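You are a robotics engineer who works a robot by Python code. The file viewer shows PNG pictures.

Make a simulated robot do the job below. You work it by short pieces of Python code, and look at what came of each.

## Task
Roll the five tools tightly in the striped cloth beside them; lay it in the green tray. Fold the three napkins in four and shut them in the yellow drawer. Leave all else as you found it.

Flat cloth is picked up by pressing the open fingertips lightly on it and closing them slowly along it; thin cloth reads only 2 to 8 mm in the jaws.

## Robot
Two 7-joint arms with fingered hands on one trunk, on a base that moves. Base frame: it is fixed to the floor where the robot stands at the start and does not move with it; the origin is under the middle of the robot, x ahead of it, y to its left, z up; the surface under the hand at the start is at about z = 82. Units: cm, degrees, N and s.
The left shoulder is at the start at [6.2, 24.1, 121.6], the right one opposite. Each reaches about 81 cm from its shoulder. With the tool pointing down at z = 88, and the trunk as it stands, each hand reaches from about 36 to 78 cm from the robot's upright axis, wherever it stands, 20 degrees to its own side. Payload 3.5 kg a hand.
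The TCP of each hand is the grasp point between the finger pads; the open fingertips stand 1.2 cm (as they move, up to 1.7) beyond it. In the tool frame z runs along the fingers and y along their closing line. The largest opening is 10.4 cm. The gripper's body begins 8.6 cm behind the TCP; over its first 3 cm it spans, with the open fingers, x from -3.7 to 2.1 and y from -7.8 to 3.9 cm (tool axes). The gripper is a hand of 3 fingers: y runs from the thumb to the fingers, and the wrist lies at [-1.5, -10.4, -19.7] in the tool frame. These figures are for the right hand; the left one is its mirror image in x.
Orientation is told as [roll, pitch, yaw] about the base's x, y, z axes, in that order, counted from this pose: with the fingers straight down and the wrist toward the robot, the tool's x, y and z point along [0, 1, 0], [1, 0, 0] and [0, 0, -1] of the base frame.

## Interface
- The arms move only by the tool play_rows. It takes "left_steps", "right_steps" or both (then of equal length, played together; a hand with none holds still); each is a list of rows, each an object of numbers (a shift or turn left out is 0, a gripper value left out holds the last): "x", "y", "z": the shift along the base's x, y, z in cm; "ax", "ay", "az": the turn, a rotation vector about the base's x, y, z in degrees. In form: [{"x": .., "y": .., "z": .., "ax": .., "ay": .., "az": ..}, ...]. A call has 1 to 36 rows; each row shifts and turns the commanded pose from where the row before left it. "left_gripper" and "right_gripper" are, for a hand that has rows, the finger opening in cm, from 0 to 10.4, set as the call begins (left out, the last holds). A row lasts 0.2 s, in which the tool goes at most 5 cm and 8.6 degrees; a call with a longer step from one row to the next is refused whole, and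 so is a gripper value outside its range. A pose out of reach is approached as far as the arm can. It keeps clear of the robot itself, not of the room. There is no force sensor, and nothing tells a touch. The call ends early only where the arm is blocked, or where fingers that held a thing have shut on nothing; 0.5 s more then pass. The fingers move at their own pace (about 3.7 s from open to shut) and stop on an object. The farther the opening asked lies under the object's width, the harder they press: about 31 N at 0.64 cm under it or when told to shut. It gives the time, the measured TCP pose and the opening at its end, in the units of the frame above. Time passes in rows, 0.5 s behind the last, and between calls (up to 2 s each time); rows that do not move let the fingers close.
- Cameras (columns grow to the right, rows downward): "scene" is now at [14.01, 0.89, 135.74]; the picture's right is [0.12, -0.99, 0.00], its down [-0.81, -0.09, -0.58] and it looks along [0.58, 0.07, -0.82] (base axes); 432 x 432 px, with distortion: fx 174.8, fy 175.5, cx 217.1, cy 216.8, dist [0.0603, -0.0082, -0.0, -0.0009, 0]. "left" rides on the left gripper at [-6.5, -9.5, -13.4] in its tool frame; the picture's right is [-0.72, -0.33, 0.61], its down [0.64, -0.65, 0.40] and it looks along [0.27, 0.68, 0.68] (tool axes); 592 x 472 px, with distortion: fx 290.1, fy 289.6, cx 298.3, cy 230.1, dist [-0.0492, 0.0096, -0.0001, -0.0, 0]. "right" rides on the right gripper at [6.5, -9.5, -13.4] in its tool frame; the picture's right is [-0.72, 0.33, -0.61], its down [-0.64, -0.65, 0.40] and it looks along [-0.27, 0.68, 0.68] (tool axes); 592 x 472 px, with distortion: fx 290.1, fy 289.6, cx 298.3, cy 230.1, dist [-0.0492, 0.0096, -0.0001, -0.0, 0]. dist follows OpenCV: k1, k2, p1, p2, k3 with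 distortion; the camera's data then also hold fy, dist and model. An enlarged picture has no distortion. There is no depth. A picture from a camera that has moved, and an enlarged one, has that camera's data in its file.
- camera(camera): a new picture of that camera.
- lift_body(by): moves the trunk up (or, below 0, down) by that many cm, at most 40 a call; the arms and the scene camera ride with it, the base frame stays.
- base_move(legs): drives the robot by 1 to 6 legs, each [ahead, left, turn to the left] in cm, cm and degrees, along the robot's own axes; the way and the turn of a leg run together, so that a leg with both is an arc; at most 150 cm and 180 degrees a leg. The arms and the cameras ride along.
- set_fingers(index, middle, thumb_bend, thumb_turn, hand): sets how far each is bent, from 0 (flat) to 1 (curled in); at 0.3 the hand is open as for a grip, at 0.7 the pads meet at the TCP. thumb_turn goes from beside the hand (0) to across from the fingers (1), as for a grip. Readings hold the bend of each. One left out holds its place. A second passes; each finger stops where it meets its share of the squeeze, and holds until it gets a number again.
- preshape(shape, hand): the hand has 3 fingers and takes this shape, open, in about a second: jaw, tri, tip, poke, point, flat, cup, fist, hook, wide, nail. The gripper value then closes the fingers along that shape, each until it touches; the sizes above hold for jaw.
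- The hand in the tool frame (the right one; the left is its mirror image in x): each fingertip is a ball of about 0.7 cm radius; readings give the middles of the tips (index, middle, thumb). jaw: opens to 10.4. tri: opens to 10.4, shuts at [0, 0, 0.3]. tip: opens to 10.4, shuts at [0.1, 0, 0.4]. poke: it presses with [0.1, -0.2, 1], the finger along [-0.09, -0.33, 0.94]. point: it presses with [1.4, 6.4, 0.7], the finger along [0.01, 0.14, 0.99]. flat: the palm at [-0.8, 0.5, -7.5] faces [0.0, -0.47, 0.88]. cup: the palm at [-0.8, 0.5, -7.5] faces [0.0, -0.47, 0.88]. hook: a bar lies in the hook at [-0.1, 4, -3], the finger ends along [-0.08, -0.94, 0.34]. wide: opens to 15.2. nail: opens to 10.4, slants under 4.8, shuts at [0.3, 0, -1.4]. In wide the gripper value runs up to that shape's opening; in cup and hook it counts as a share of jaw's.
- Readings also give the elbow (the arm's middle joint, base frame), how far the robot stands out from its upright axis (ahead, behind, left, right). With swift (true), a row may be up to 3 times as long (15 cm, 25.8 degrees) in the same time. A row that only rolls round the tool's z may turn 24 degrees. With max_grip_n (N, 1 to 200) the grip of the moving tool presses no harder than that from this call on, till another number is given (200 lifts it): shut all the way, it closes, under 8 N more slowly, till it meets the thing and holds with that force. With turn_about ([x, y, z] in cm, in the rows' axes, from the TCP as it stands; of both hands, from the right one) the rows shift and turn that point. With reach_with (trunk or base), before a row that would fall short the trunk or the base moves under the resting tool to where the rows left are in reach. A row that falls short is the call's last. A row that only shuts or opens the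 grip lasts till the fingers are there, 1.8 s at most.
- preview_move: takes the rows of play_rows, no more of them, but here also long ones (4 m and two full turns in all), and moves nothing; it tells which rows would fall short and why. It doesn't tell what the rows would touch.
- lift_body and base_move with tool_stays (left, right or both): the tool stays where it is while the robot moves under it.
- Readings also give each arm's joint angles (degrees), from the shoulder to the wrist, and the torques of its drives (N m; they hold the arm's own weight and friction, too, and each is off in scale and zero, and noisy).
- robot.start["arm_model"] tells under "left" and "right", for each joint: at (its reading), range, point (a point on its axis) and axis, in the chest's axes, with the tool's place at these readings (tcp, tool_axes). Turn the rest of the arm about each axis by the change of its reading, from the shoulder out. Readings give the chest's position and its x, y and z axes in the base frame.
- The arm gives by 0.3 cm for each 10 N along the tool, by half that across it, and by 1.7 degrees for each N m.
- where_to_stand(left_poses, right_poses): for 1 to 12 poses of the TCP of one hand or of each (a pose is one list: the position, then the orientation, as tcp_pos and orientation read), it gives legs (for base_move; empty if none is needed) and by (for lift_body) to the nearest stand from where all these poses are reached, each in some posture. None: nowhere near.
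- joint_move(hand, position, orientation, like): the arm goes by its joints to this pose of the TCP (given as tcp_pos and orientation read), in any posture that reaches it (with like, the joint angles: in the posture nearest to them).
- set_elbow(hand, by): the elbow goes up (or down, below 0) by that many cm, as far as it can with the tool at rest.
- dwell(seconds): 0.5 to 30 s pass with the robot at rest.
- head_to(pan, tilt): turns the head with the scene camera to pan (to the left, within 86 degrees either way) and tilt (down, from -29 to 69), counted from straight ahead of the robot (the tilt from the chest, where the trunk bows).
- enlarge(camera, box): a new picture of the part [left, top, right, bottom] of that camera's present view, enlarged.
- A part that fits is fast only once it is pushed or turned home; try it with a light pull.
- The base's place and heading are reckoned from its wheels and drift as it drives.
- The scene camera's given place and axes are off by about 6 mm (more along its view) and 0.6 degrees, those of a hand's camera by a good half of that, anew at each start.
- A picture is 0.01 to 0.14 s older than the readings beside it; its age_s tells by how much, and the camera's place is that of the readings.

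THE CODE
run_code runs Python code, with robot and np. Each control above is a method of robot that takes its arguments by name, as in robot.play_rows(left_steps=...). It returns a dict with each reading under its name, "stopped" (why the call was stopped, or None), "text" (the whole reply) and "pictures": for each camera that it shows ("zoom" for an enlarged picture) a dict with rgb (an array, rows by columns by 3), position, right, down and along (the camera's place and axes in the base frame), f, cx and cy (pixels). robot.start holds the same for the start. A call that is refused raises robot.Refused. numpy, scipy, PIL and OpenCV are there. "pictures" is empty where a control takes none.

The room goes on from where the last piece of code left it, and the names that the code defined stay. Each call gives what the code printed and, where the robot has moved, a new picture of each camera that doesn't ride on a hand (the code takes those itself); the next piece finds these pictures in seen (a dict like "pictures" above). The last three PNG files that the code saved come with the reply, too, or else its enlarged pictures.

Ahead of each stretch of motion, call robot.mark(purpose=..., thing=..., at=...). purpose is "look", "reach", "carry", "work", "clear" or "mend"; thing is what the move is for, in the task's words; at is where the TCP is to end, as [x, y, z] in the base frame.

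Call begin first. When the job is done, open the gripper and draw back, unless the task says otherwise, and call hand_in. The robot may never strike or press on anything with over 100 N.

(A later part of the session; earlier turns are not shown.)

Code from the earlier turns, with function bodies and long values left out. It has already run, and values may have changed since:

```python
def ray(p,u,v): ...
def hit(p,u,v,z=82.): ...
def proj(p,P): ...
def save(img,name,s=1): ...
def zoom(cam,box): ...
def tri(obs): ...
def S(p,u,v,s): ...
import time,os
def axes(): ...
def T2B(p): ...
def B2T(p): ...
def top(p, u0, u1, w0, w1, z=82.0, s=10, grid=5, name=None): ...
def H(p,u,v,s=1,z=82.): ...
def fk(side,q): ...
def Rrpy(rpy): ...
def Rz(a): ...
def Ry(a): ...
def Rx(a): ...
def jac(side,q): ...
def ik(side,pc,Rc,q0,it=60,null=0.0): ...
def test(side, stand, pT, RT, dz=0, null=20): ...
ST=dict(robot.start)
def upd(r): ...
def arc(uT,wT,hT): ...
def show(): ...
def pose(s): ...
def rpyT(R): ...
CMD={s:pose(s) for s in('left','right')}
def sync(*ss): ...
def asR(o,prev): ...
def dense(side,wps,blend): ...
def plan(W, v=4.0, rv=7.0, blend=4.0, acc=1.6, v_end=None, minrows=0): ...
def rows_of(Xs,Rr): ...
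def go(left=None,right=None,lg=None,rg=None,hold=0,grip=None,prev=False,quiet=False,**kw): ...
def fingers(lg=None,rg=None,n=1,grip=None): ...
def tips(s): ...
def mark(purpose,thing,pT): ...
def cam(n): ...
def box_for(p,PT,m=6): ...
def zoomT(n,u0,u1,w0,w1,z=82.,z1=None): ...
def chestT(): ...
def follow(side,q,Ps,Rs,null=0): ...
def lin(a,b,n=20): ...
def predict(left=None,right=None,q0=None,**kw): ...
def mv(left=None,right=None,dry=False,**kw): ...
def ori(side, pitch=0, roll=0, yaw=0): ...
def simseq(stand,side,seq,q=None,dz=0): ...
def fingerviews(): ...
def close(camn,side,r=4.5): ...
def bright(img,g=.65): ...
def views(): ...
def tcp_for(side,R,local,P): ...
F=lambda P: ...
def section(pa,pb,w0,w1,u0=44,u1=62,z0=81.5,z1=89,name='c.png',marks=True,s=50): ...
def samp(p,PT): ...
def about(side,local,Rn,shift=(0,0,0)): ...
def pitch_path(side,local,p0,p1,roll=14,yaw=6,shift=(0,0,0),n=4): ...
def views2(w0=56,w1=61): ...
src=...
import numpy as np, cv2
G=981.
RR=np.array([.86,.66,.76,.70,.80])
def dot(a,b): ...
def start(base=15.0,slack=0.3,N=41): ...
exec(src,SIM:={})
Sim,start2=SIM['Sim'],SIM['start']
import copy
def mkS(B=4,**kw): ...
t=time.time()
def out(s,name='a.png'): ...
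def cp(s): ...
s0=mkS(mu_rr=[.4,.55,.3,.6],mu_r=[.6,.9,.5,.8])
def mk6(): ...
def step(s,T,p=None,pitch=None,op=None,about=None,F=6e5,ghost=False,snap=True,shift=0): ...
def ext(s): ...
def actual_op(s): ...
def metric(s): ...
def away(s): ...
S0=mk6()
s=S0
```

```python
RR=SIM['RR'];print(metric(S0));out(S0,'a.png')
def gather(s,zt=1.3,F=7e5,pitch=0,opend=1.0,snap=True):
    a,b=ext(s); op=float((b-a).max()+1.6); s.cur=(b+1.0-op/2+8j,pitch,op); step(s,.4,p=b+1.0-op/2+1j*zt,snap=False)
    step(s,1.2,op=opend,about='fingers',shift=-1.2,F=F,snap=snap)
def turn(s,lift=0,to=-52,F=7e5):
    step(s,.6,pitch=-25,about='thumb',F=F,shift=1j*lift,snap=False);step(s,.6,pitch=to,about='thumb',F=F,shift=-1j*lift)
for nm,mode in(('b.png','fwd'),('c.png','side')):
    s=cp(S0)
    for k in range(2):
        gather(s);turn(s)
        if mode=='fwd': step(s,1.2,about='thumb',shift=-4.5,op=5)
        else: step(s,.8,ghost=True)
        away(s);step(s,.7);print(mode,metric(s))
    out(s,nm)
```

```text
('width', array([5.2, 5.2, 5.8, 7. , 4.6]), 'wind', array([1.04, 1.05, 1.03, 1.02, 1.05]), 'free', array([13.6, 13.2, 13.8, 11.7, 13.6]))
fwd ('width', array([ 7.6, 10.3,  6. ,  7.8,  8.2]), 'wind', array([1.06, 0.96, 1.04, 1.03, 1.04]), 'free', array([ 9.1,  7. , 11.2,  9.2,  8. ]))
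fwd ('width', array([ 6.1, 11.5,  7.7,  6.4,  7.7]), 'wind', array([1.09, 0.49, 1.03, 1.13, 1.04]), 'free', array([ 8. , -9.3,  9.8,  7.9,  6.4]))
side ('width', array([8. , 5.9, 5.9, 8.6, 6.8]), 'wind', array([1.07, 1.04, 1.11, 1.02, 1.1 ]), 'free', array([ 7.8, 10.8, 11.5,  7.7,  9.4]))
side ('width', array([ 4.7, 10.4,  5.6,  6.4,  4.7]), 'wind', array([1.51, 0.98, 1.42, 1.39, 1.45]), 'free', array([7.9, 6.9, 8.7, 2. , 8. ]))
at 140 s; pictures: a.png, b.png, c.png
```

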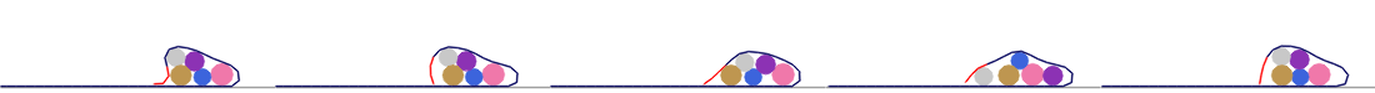

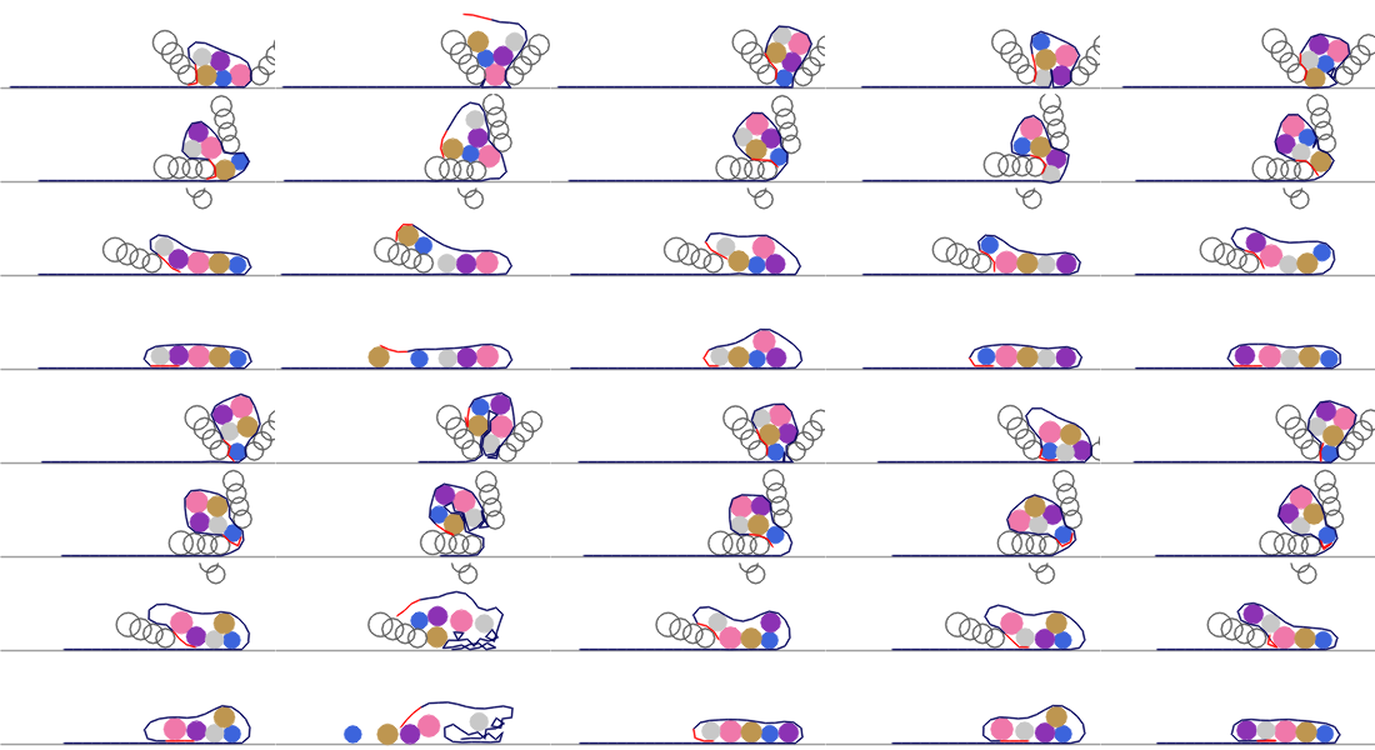

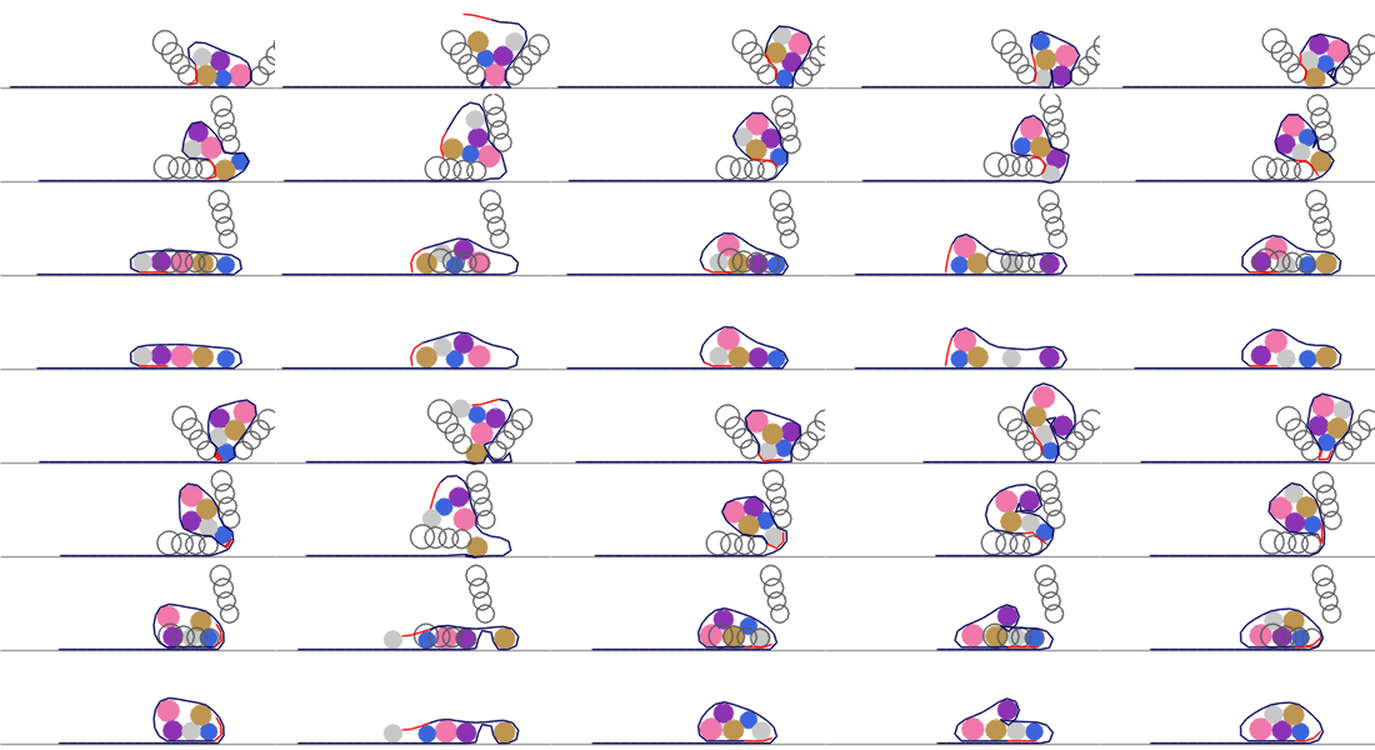

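```python
def gather(s,zt=1.3,F=7e5,pitch=0,opend=1.0,travel=1.0,snap=True):
    a,b=ext(s); b=np.maximum(b,s.x.real.max(1)-.5); op=float((b-a).max()+1.2); c0=a-.35+op/2
    s.cur=(c0+8j,pitch,op); step(s,.4,p=c0+1j*zt,snap=False)
    step(s,1.3,op=opend,about='thumb',shift=travel*(op-2.8),F=F,snap=snap)
S1=mk6();step(S1,.3,snap=False)
res={}
for key,(zt,tr,lift) in {'press,stay':(1.15,0,0),'press,travel':(1.15,.8,0),'hover,travel':(1.5,.8,0),'press,half,lift':(1.2,.4,1.5),'press,travel,lift':(1.2,.8,1.5)}.items():
    for st,nm in((S0,'now'),(S1,'flat')):
        s=cp(st);gather(s,zt=zt,travel=tr);turn(s,lift);step(s,.7,ghost=True,snap=False);away(s);step(s,.5);print(key,nm,metric(s));res[key,nm]=s
for i,k in enumerate(['press,stay','press,travel','press,travel,lift']):
    save(np.vstack(res[k,'now'].fr+res[k,'flat'].fr),'abc'[i]+'.png',1.2)
```

```text
press,stay now ('width', array([5. , 5.2, 6.4, 5.5, 6.2]), 'wind', array([1.35, 1.34, 1.3 , 1.2 , 1.09]), 'free', array([9.3, 7.5, 7.1, 6.4, 6.4]))
press,stay flat ('width', array([5.4, 5. , 6. , 6.9, 4.9]), 'wind', array([1.39, 1.36, 1.33, 1.45, 1.35]), 'free', array([2.7, 4.4, 5.2, 5.3, 4.4]))
press,travel now ('width', array([5.4, 4.8, 6.2, 6.5, 5.5]), 'wind', array([1.07, 1.35, 1.09, 1.08, 1.11]), 'free', array([ 8.9, 11.1,  9.8,  7. , 10.7]))
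press,travel flat ('width', array([4.6, 6.6, 7.2, 6.1, 6.1]), 'wind', array([1.34, 1.06, 1.42, 1.25, 1.21]), 'free', array([7.4, 6.4, 5.4, 7.3, 7.8]))
hover,travel now ('width', array([8.1, 8.1, 6.2, 5.9, 8. ]), 'wind', array([1.01, 1.  , 1.26, 1.04, 1.06]), 'free', array([ 8.6,  4.5,  9.5, 10. ,  8.3]))
hover,travel flat ('width', array([6.1, 5.8, 7.1, 6.6, 6.5]), 'wind', array([1.04, 0.93, 0.99, 1.25, 1.06]), 'free', array([7.7, 5.8, 7.8, 6.4, 7.5]))
press,half,lift now ('width', array([5.6, 7.7, 6.2, 6.2, 5. ]), 'wind', array([1.38, 1.1 , 1.31, 1.41, 1.36]), 'free', array([7.3, 5.1, 8.5, 3.9, 8.4]))
press,half,lift flat ('width', array([5.3, 5.7, 4.8, 7. , 7.5]), 'wind', array([1.25, 1.44, 1.3 , 1.27, 1.38]), 'free', array([5.5, 3.5, 5.2, 5.7, 4.3]))
press,travel,lift now ('width', array([7. , 6. , 5.9, 7.1, 6.8]), 'wind', array([0.97, 1.04, 1.39, 1.05, 1.03]), 'free', array([ 8.1, 10.1,  9.7, 10.9,  6.6]))
press,travel,lift flat ('width', array([5.4, 7.5, 7.2, 8.2, 8.8]), 'wind', array([1.34, 1.07, 1.17, 1.  , 1.16]), 'free', array([5.4, 5.8, 6.9, 6.4, 3.7]))
at 140 s; pictures: a.png, b.png, c.png
```

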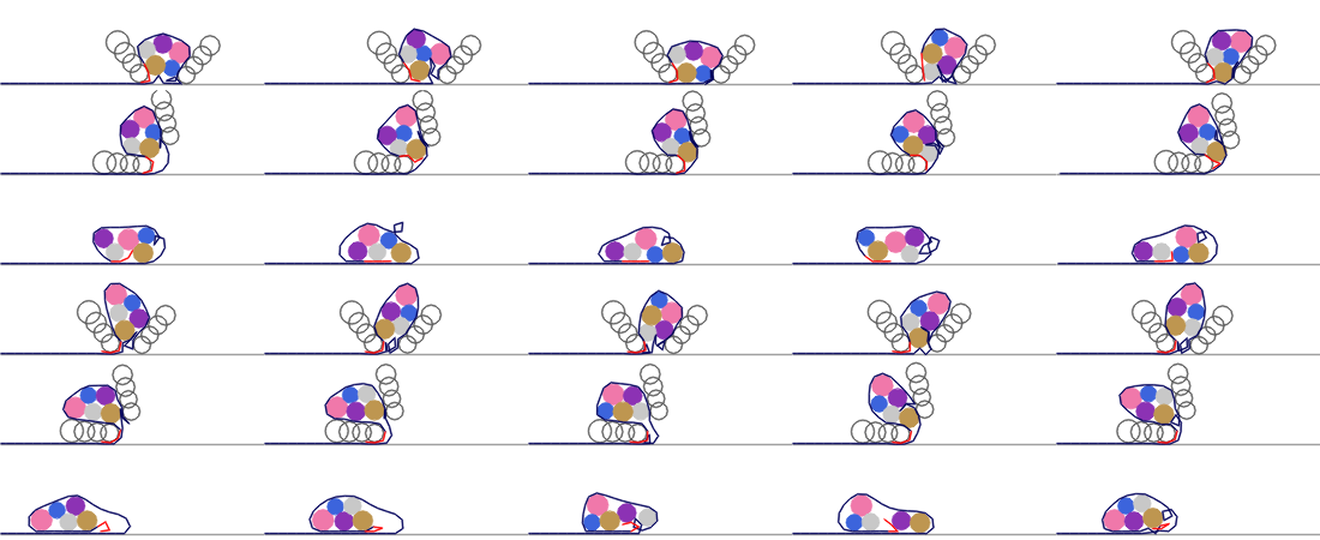

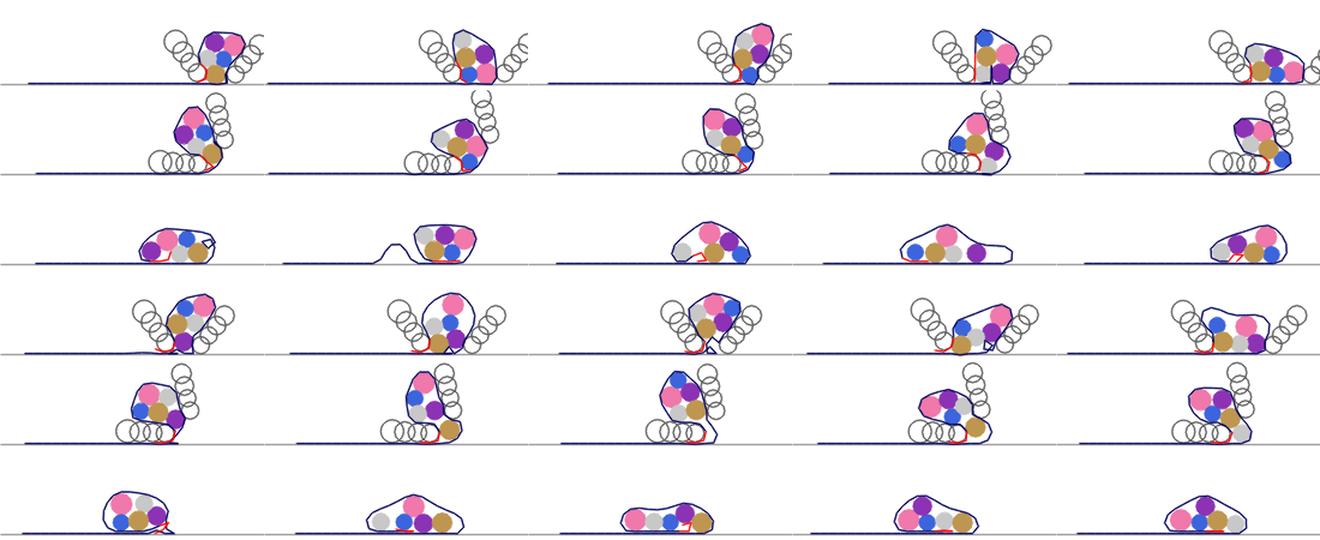

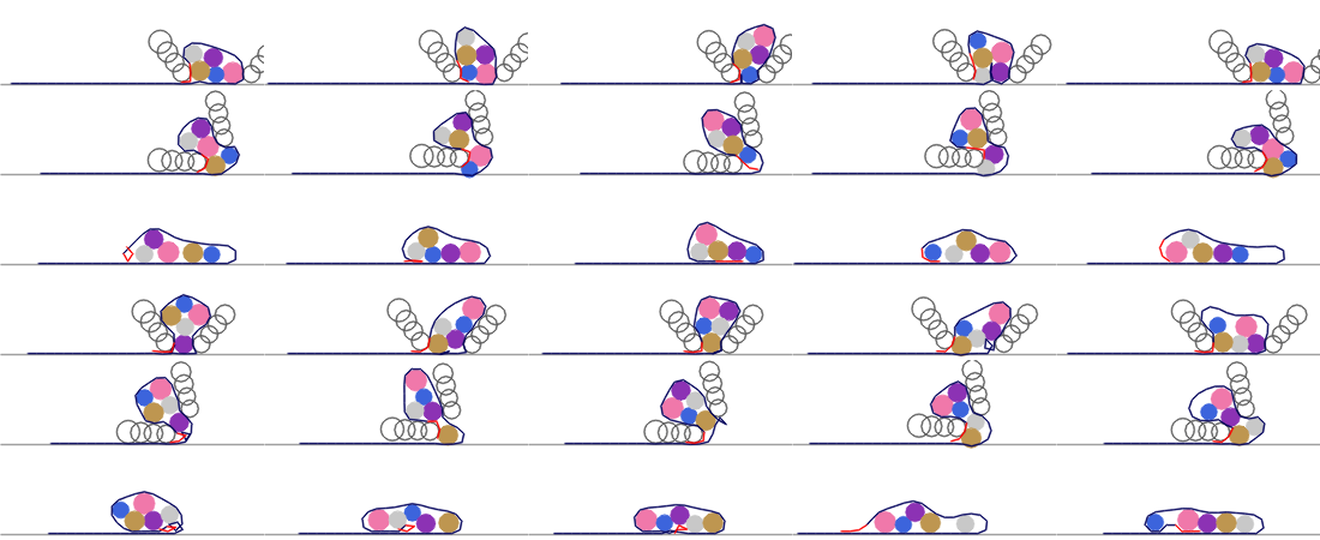

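```python
mark('mend','striped cloth with the tools',(55,63.4,83.4))
pL=CMD['left'][0];pR=CMD['right'][0]
mv([(pL+[-1,0,-.2],None),(pL+[-2.8,0,-.3],None)],[(pR+[-.5,0,.5],None),(pR+[-1.2,0,1.2],None)],lg=3.6,rg=3.6,v=.8,acc=.4,quiet=True)
oL=ori('left',0,14,6);oR=ori('right',0,14,6)
mv([((52.6,63.4,87.2),None),((55,63.4,87),oL)],[((54.2,54.2,87.3),None),((55,54.2,87),oR)],lg=9.4,rg=9.4,v=1.2,rv=4,acc=.5,hold=2,grip=12)
pl,pr,zs=views2()
top(zs,40,64,42,76,z=82.6,s=28,grid=1,name='c.png');section(pl,pr,56,61,name='b.png',u0=46,u1=64);save(np.hstack([bright(pl['rgb'],.8),bright(pr['rgb'],.8)]),'a.png')
```

```text
t 144.4 stop None | base [ 7.1 43. ] 13.2 out [60.0, 24.0, 41.0, 36.0] chest [ 11.   43.9 121.9]
  left [55.   63.41 86.98] [-14.2   0.1  -6.1] w 9.46 [0.34, 0.34, 0.33, 0.98] elb [21. 81. 98.] q [ 36.  23. -35. 101.  35. -72.  25.]
  right [54.98 54.22 87.04] [14.   0.2  5.9] w 9.16 [0.35, 0.34, 0.35, 0.98] elb [ 40.  20. 100.] q [ 48.  16. -63. 103.  12. -84.  78.]
at 144 s; pictures: scene, c.png, b.png, a.png
```

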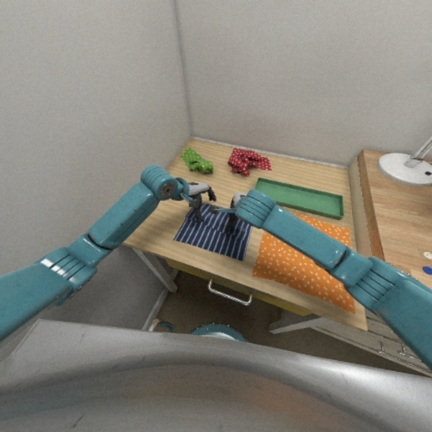

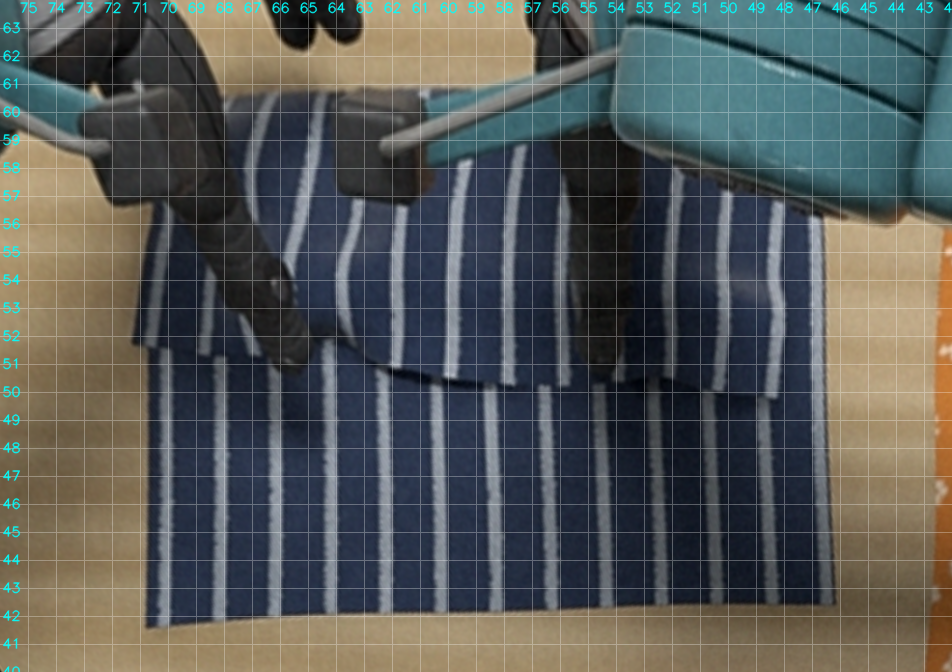

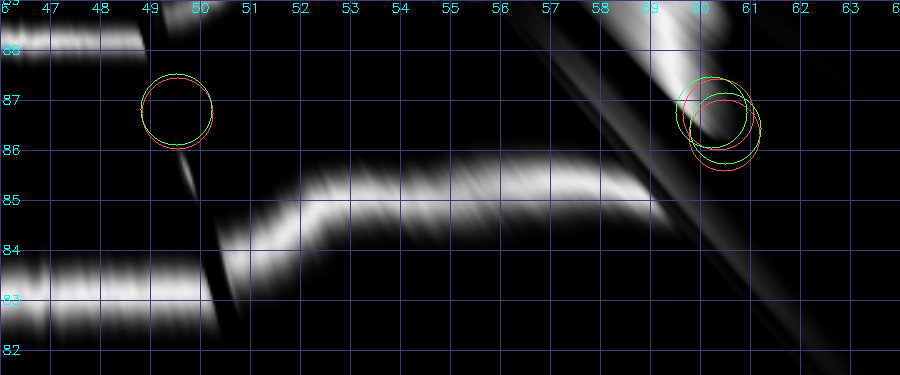

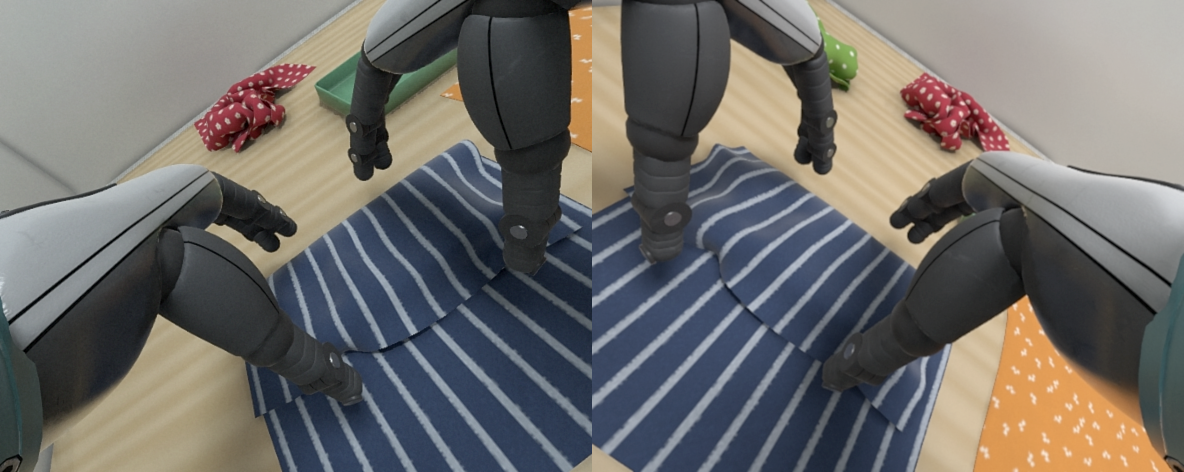

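```python
oL=ori('left',8,12,6);oR=ori('right',8,12,6)
mL=ST['left_fingertips'][1];mR=ST['right_fingertips'][1]
L=[(tcp_for('left',oL,mL,(u,63.6,z)),oL) for u,z in((59.3,85.3),(58.9,84.62),(55.7,84.55))]
R=[(tcp_for('right',oR,mR,(u,54.0,z)),oR) for u,z in((59.1,85.3),(58.7,84.62),(55.9,84.55))]
mv(L,R,v=.9,rv=4,acc=.4,blend=.4);print(tips('left').round(2),tips('right').round(2))
oL=ori('left',0,14,6);oR=ori('right',0,14,6)
mv([(L[-1][0]+[.2,0,1.5],None),((53.8,63.4,86.5),oL)],[(R[-1][0]+[.2,0,1.5],None),((53.8,54.2,86.5),oR)],v=1.2,rv=4,acc=.5,blend=1,quiet=True)
def views3():
    pl=cam('left');pr=cam('right');zs=zoomT('scene',42,66,44,73,z1=88)
    top(zs,38,62,42,76,z=82.6,s=28,grid=1,name='c.png');section(pl,pr,56,61,name='b.png',u0=44,u1=62);save(np.hstack([bright(pl['rgb'],.8),bright(pr['rgb'],.8)]),'a.png');return pl,pr,zs
pl,pr,zs=views3()
```

```text
t 146.7 stop None | base [ 7.1 43. ] 13.2 out [55.0, 24.0, 42.0, 35.0] chest [ 11.   43.9 121.8]
  left [50.32 63.08 85.93] [-13.    7.8  -6. ] w 9.46 [0.34, 0.34, 0.33, 0.98] elb [19. 82. 98.] q [ 34.  24. -36. 107.  35. -81.  29.]
  right [50.54 54.45 85.88] [12.8  7.7  5.8] w 9.16 [0.35, 0.34, 0.35, 0.98] elb [39. 21. 99.] q [ 46.  14. -64. 105.  16. -91.  80.]
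[[55.6  61.85 84.91]
 [55.68 63.59 84.54]
 [44.88 63.6  86.42]] [[55.71 55.63 84.87]
 [55.95 53.99 84.59]
 [45.11 53.95 86.36]]
at 148 s; pictures: scene, c.png, b.png, a.png
```

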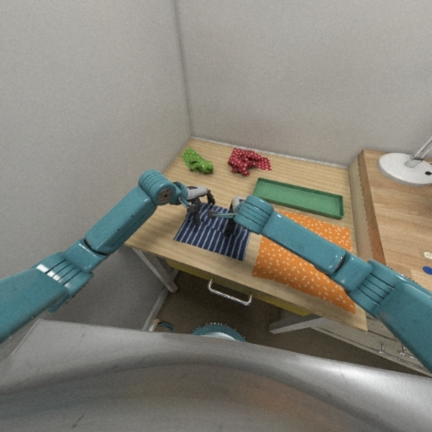

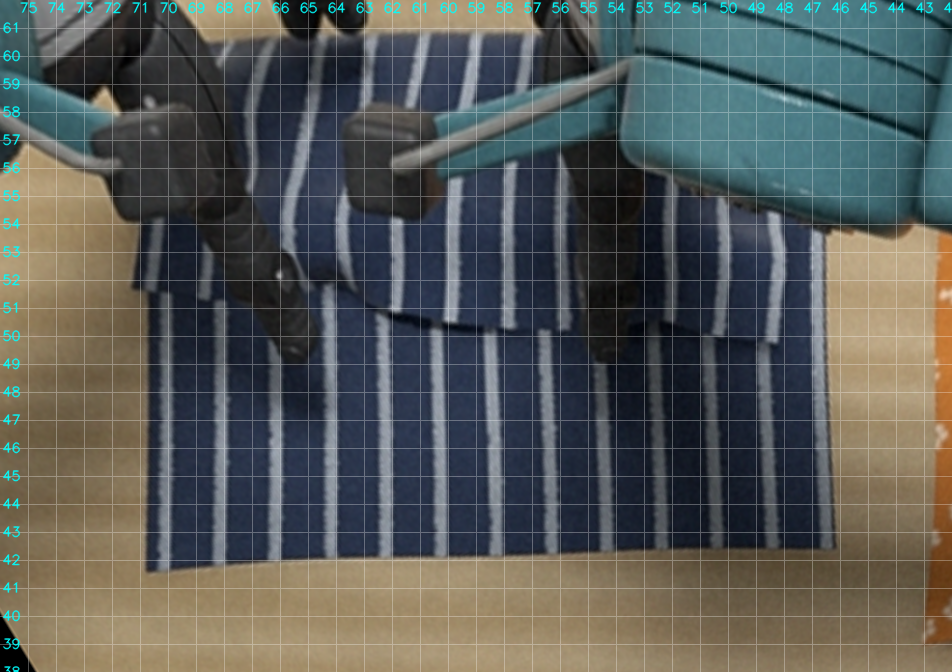

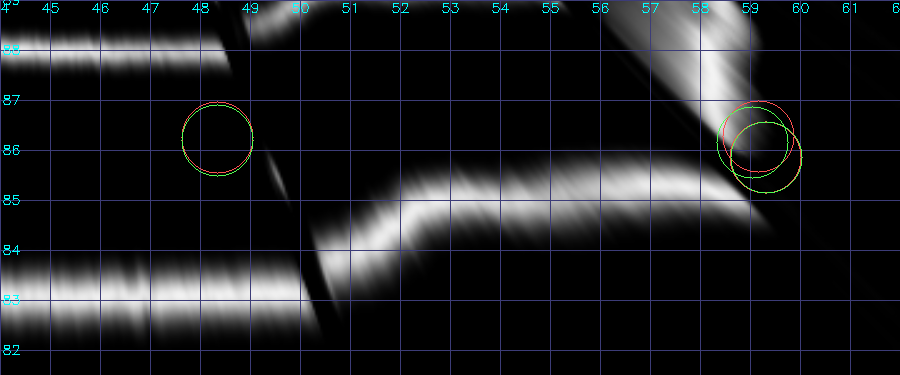

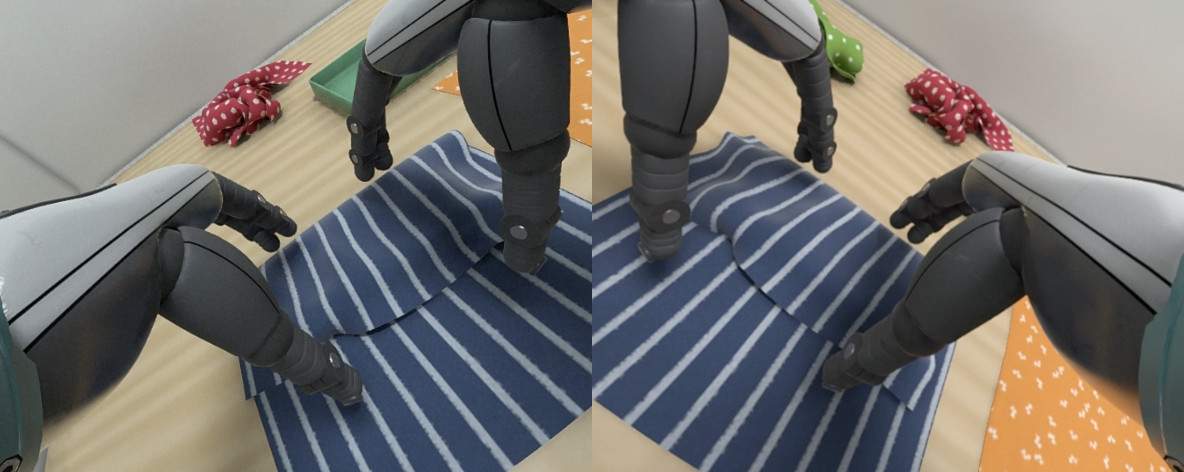

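```python
oL=ori('left',8,12,6);oR=ori('right',8,12,6)
FL=lambda u,z,w=63.6:(tcp_for('left',oL,mL,(u,w,z)),oL); FR=lambda u,z,w=54.0:(tcp_for('right',oR,mR,(u,w,z)),oR)
def lag(): return [round(float(pose(s)[0][2]-CMD[s][0][2]),2) for s in('left','right')]
mv([FL(58.7,85),FL(58.5,84.15)],[FR(58.7,85),FR(58.5,84.15)],v=.9,rv=4,acc=.4,blend=.4,quiet=True);print(lag())
l=lag();zl=84.15+min(.25,l[0]-.2);zr=84.15+min(.25,l[1]-.2)
mv([FL(57.8,zl),FL(55.3,zl)],[FR(57.8,zr),FR(55.6,zr)],v=.7,acc=.4,blend=.4,quiet=True);print(lag(),zl,zr)
pl,pr,zs=views3()
```

```text
[0.07, 0.37]
[0.06, 0.01] 84.02000000000001 84.32000000000001
at 152 s; pictures: scene, c.png, b.png, a.png
```

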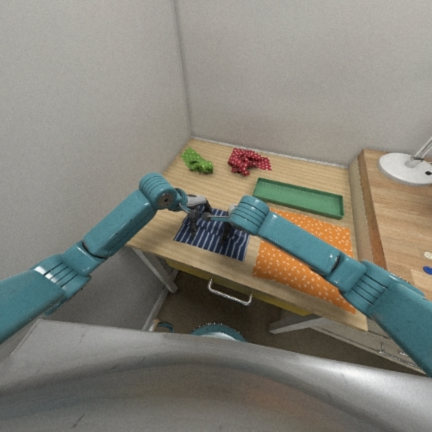

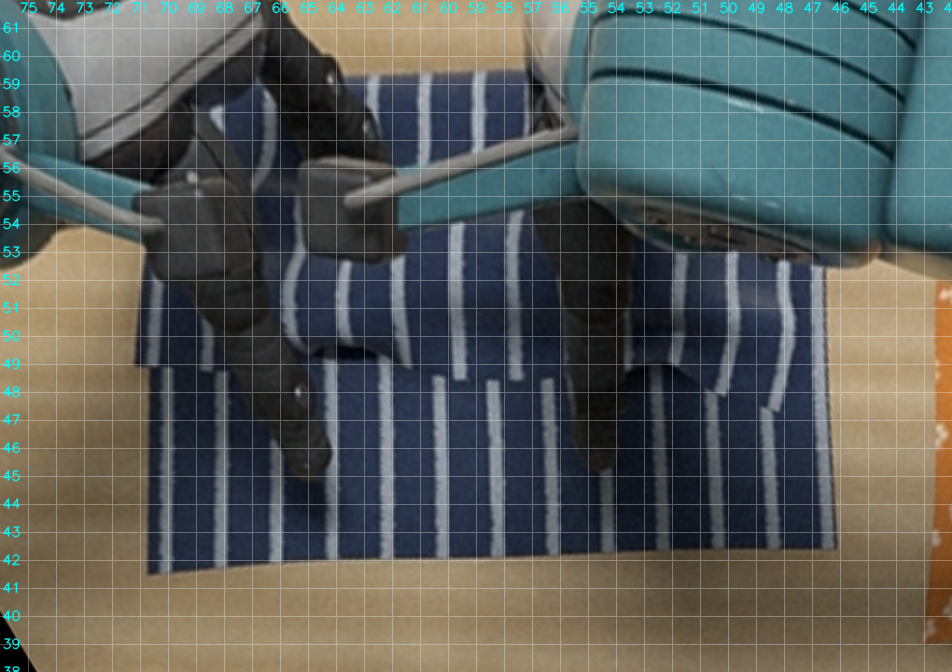

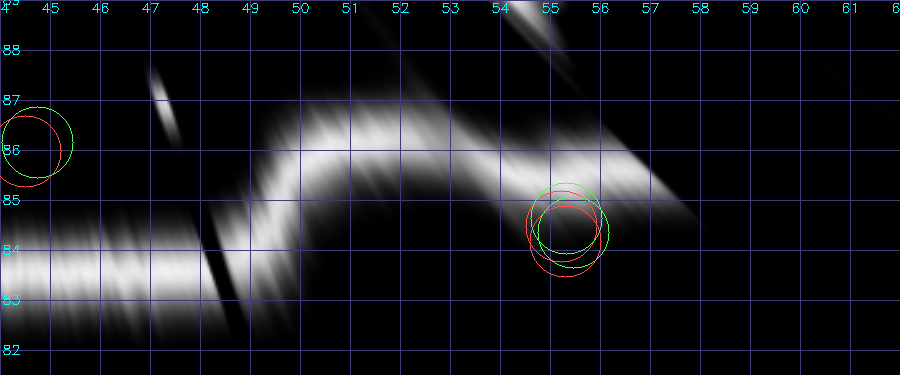

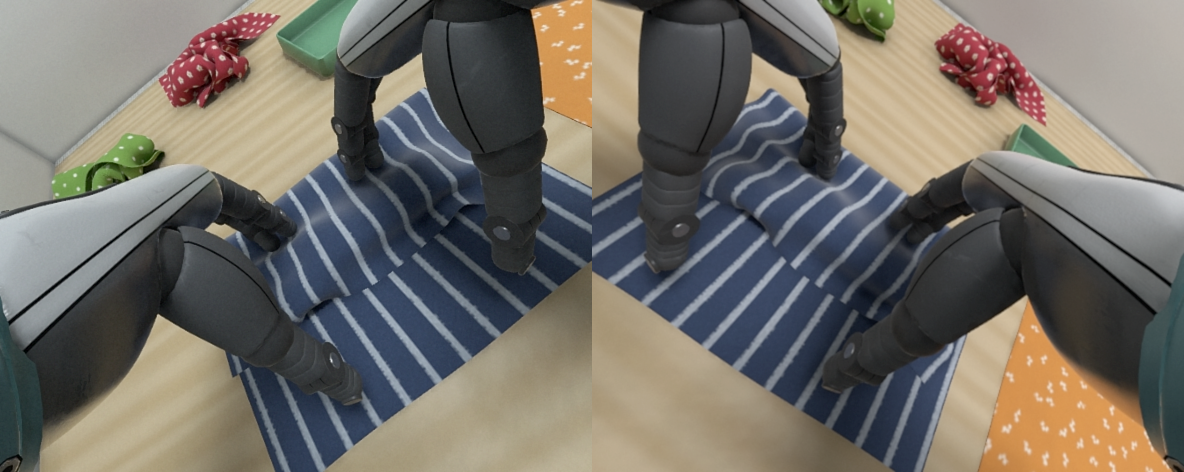

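```python
mark('work','striped cloth with the tools',(53.6,63.4,83.3))
oL=ori('left',0,14,6);oR=ori('right',0,14,6)
pL=CMD['left'][0];pR=CMD['right'][0]
mv([(pL+[.2,0,1.8],None),((55,63.4,86.8),oL),((55,63.4,83.3),oL)],[(pR+[.2,0,1.8],None),((55,54.2,86.8),oR),((55,54.2,83.3),oR)],v=1.4,rv=4,acc=.5,blend=1.2,quiet=True)
print(lag(),tips('left').round(2),tips('right').round(2))
def tr(*a,**k):
    try: mv(*a,**k); return True
    except RuntimeError as e:
        if 'stopped' not in str(e): raise
        return False
_print=print
for op,u in((7.5,54.4),(5.7,54.1)):
    tr([((u,63.4,83.3),oL)],[((u,54.2,83.3),oR)],lg=op,rg=op,grip=8,v=.25,hold=1,quiet=True)
    print(op,ST['left_gripper_width'],ST['right_gripper_width'],lag(),tips('left')[:,[0,2]].round(2).tolist(),tips('right')[:,[0,2]].round(2).tolist())
pl,pr,zs=views2()
```

```text
[0.23, 0.14] [[60.39 62.22 83.3 ]
 [60.51 63.86 82.94]
 [49.56 63.95 83.25]] [[60.24 55.4  83.17]
 [60.42 53.79 82.86]
 [49.55 53.67 83.18]]
7.5 7.24 7.3 [0.15, 0.16] [[58.58, 83.16], [59.39, 82.92], [50.44, 83.12]] [[58.2, 83.19], [59.01, 82.74], [50.78, 83.08]]
5.7 4.66 5.59 [0.17, 0.14] [[56.88, 83.26], [57.64, 82.94], [51.6, 83.26]] [[57.23, 83.25], [58.02, 82.78], [50.8, 83.16]]
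at 157 s; pictures: scene, a.png, b.png, c.png
```

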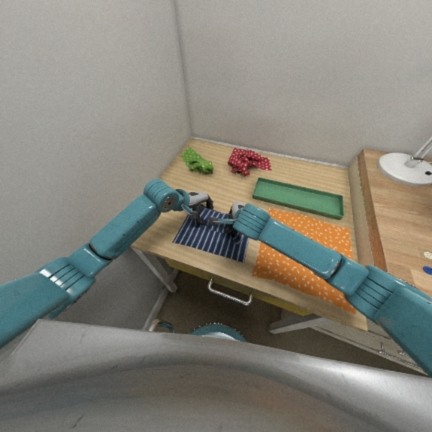

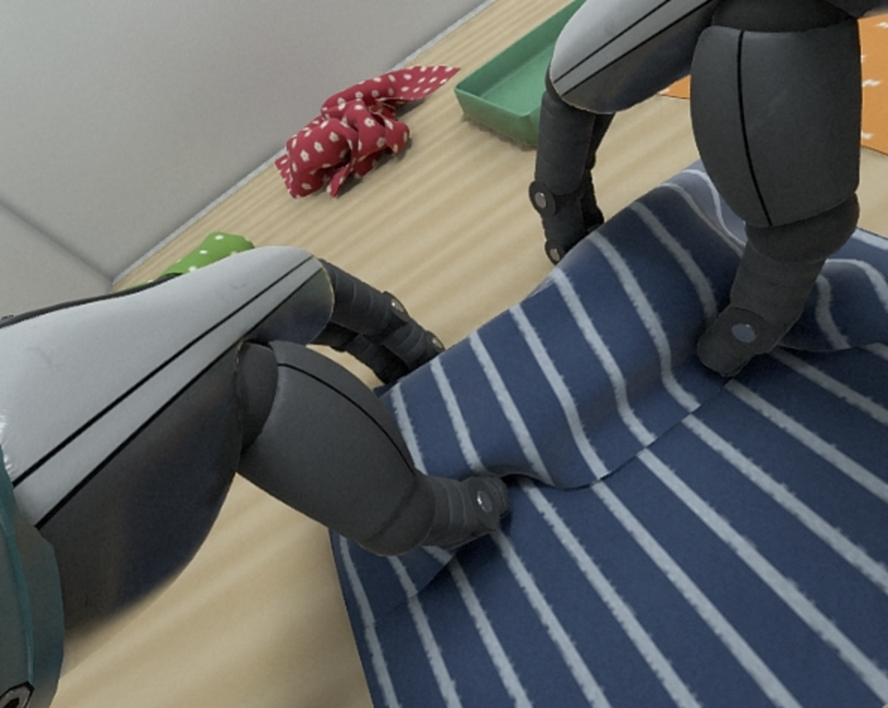

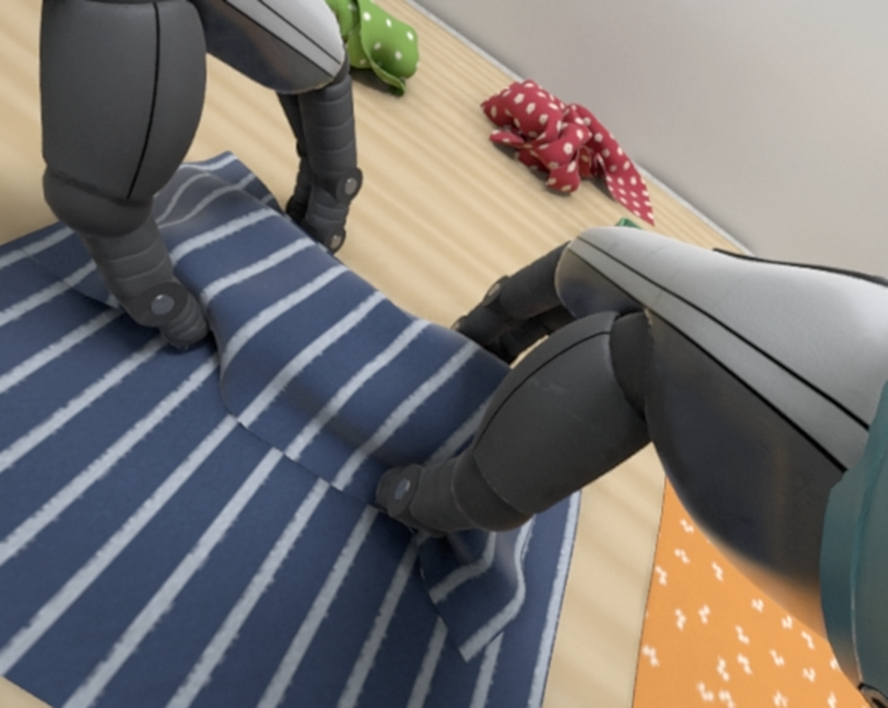

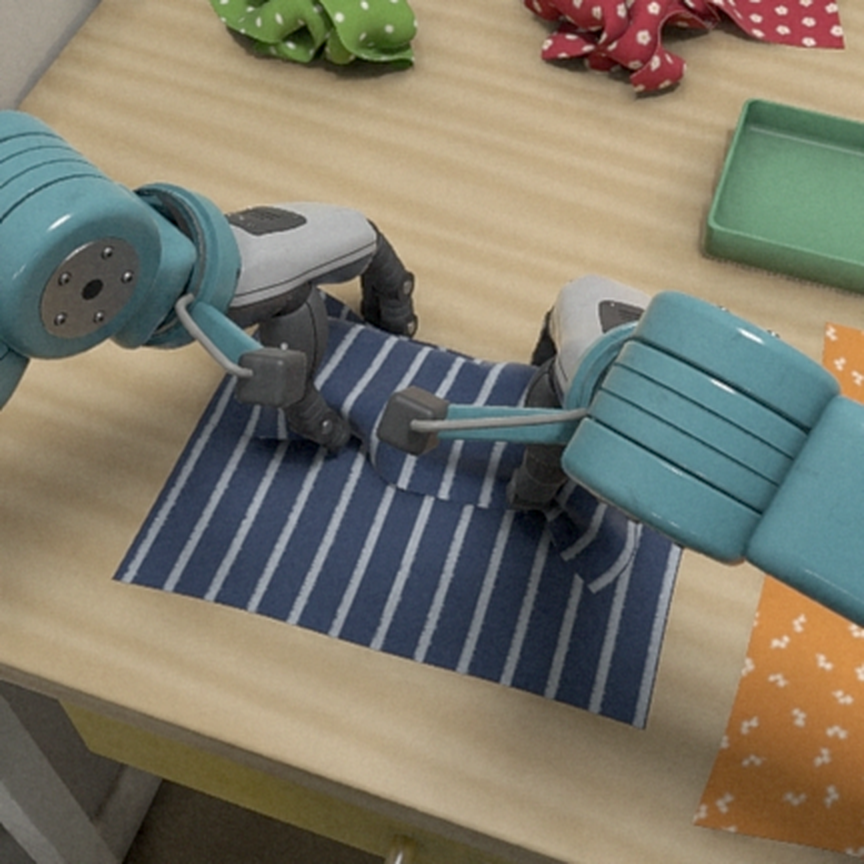

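```python
save(bright(zoomT('right',49.5,54,60,67,z=82,z1=85)['rgb'],.55),'a.png',1.6);save(bright(zoomT('left',49.5,54,60,66,z=82,z1=85)['rgb'],.55),'b.png',1.6)
save(bright(zoomT('left',48,54,50,57,z=82,z1=85)['rgb'],.55),'c.png',1.6)
```

```text
at 158 s; pictures: a.png, b.png, c.png
```

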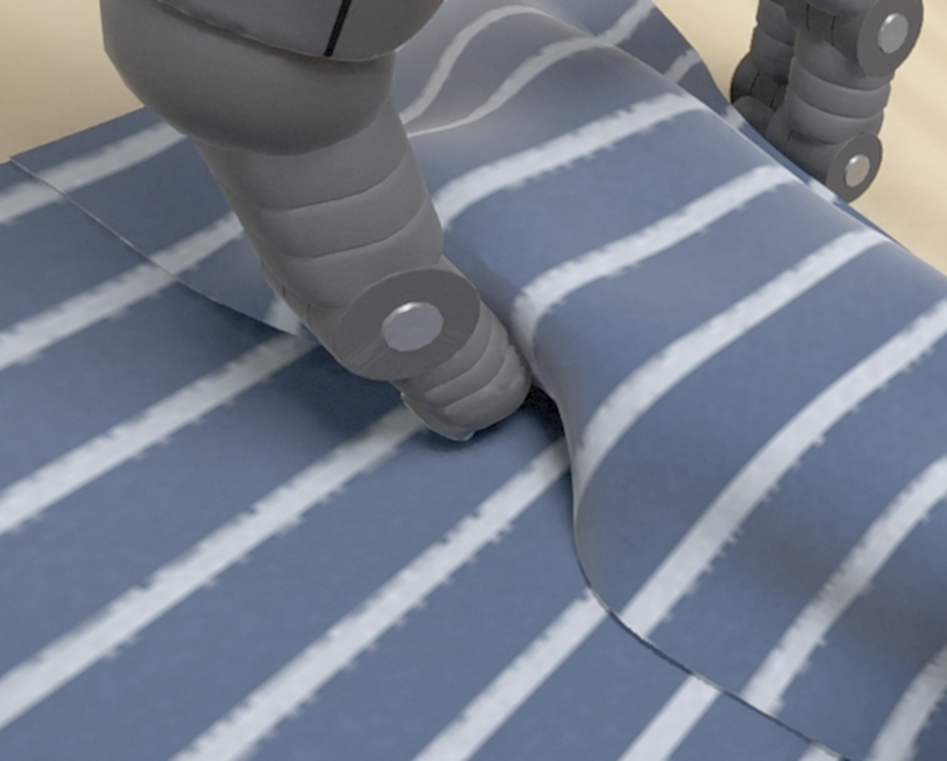

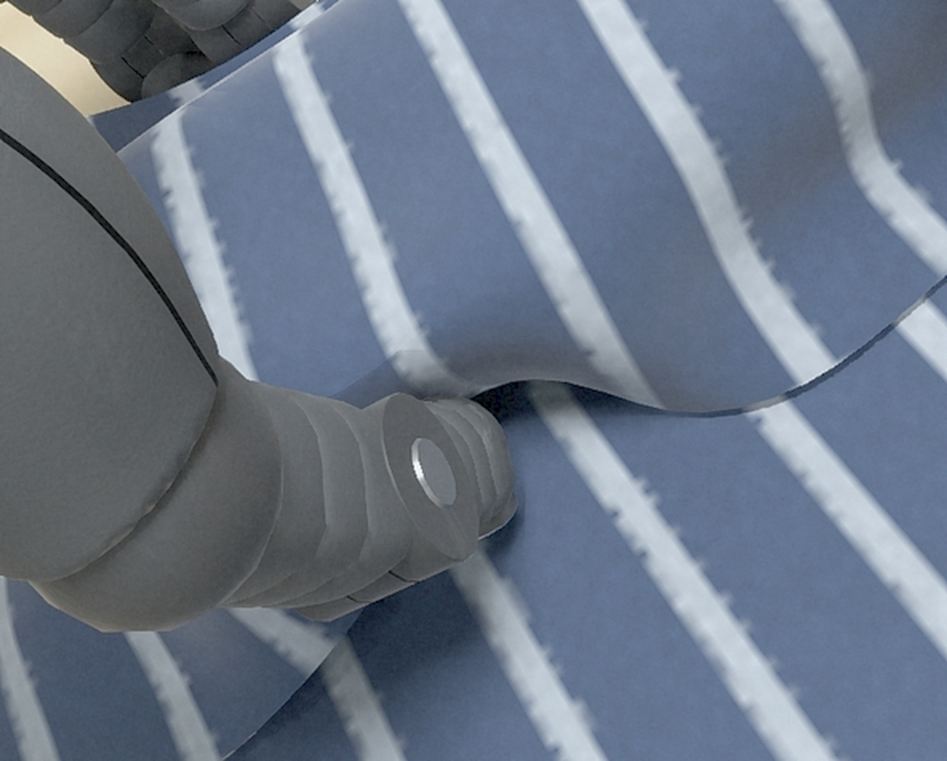

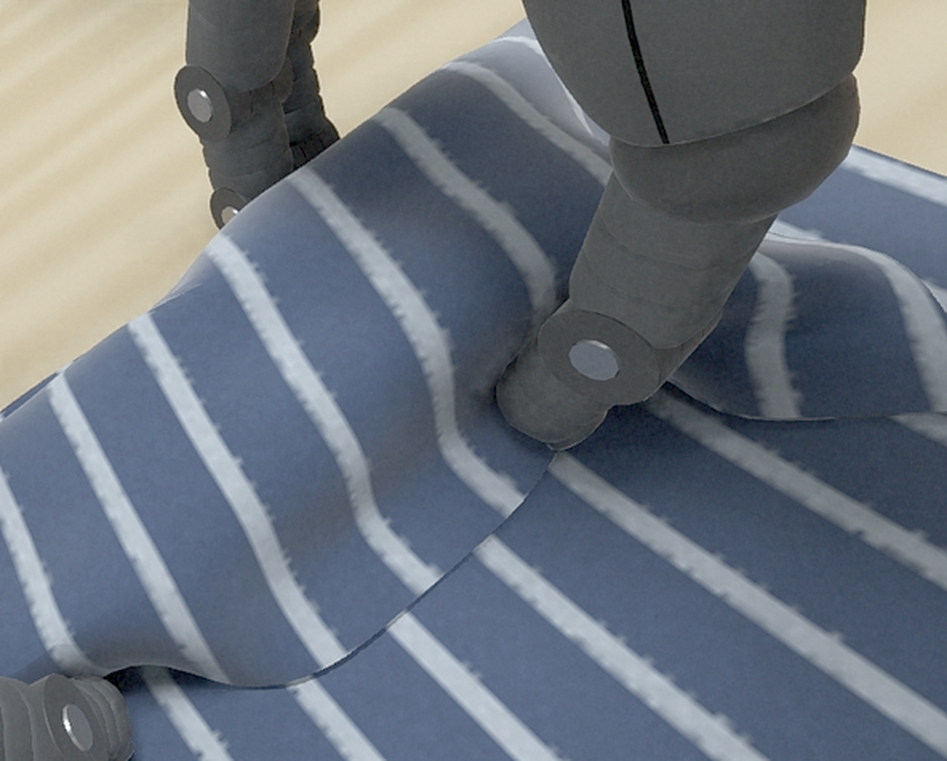

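```python
def st(): print(ST['left_gripper_width'],ST['right_gripper_width'],lag(),tips('left')[:,[0,2]].round(2).tolist(),tips('right')[:,[0,2]].round(2).tolist(),ST['stopped'])
tr([((54.0,63.4,83.25),oL)],[((53.7,54.2,83.25),oR)],lg=3.7,rg=3.7,grip=8,v=.25,hold=2,quiet=True);st()
tr([((53.4,63.4,83.25),oL)],[((53.3,54.2,83.25),oR)],lg=2.2,rg=2.2,grip=8,v=.25,hold=2,quiet=True);st()
pl,pr,zs=views2()
```

```text
3.5 3.5 [0.21, 0.16] [[56.35, 83.2], [56.79, 82.89], [51.91, 83.29]] [[55.93, 83.2], [56.3, 82.9], [51.47, 83.22]] None
3.07 3.14 [0.21, 0.15] [[55.71, 83.2], [55.75, 82.94], [51.27, 83.29]] [[55.56, 83.15], [55.6, 82.88], [51.11, 83.14]] None
at 161 s; pictures: scene, a.png, b.png, c.png
```

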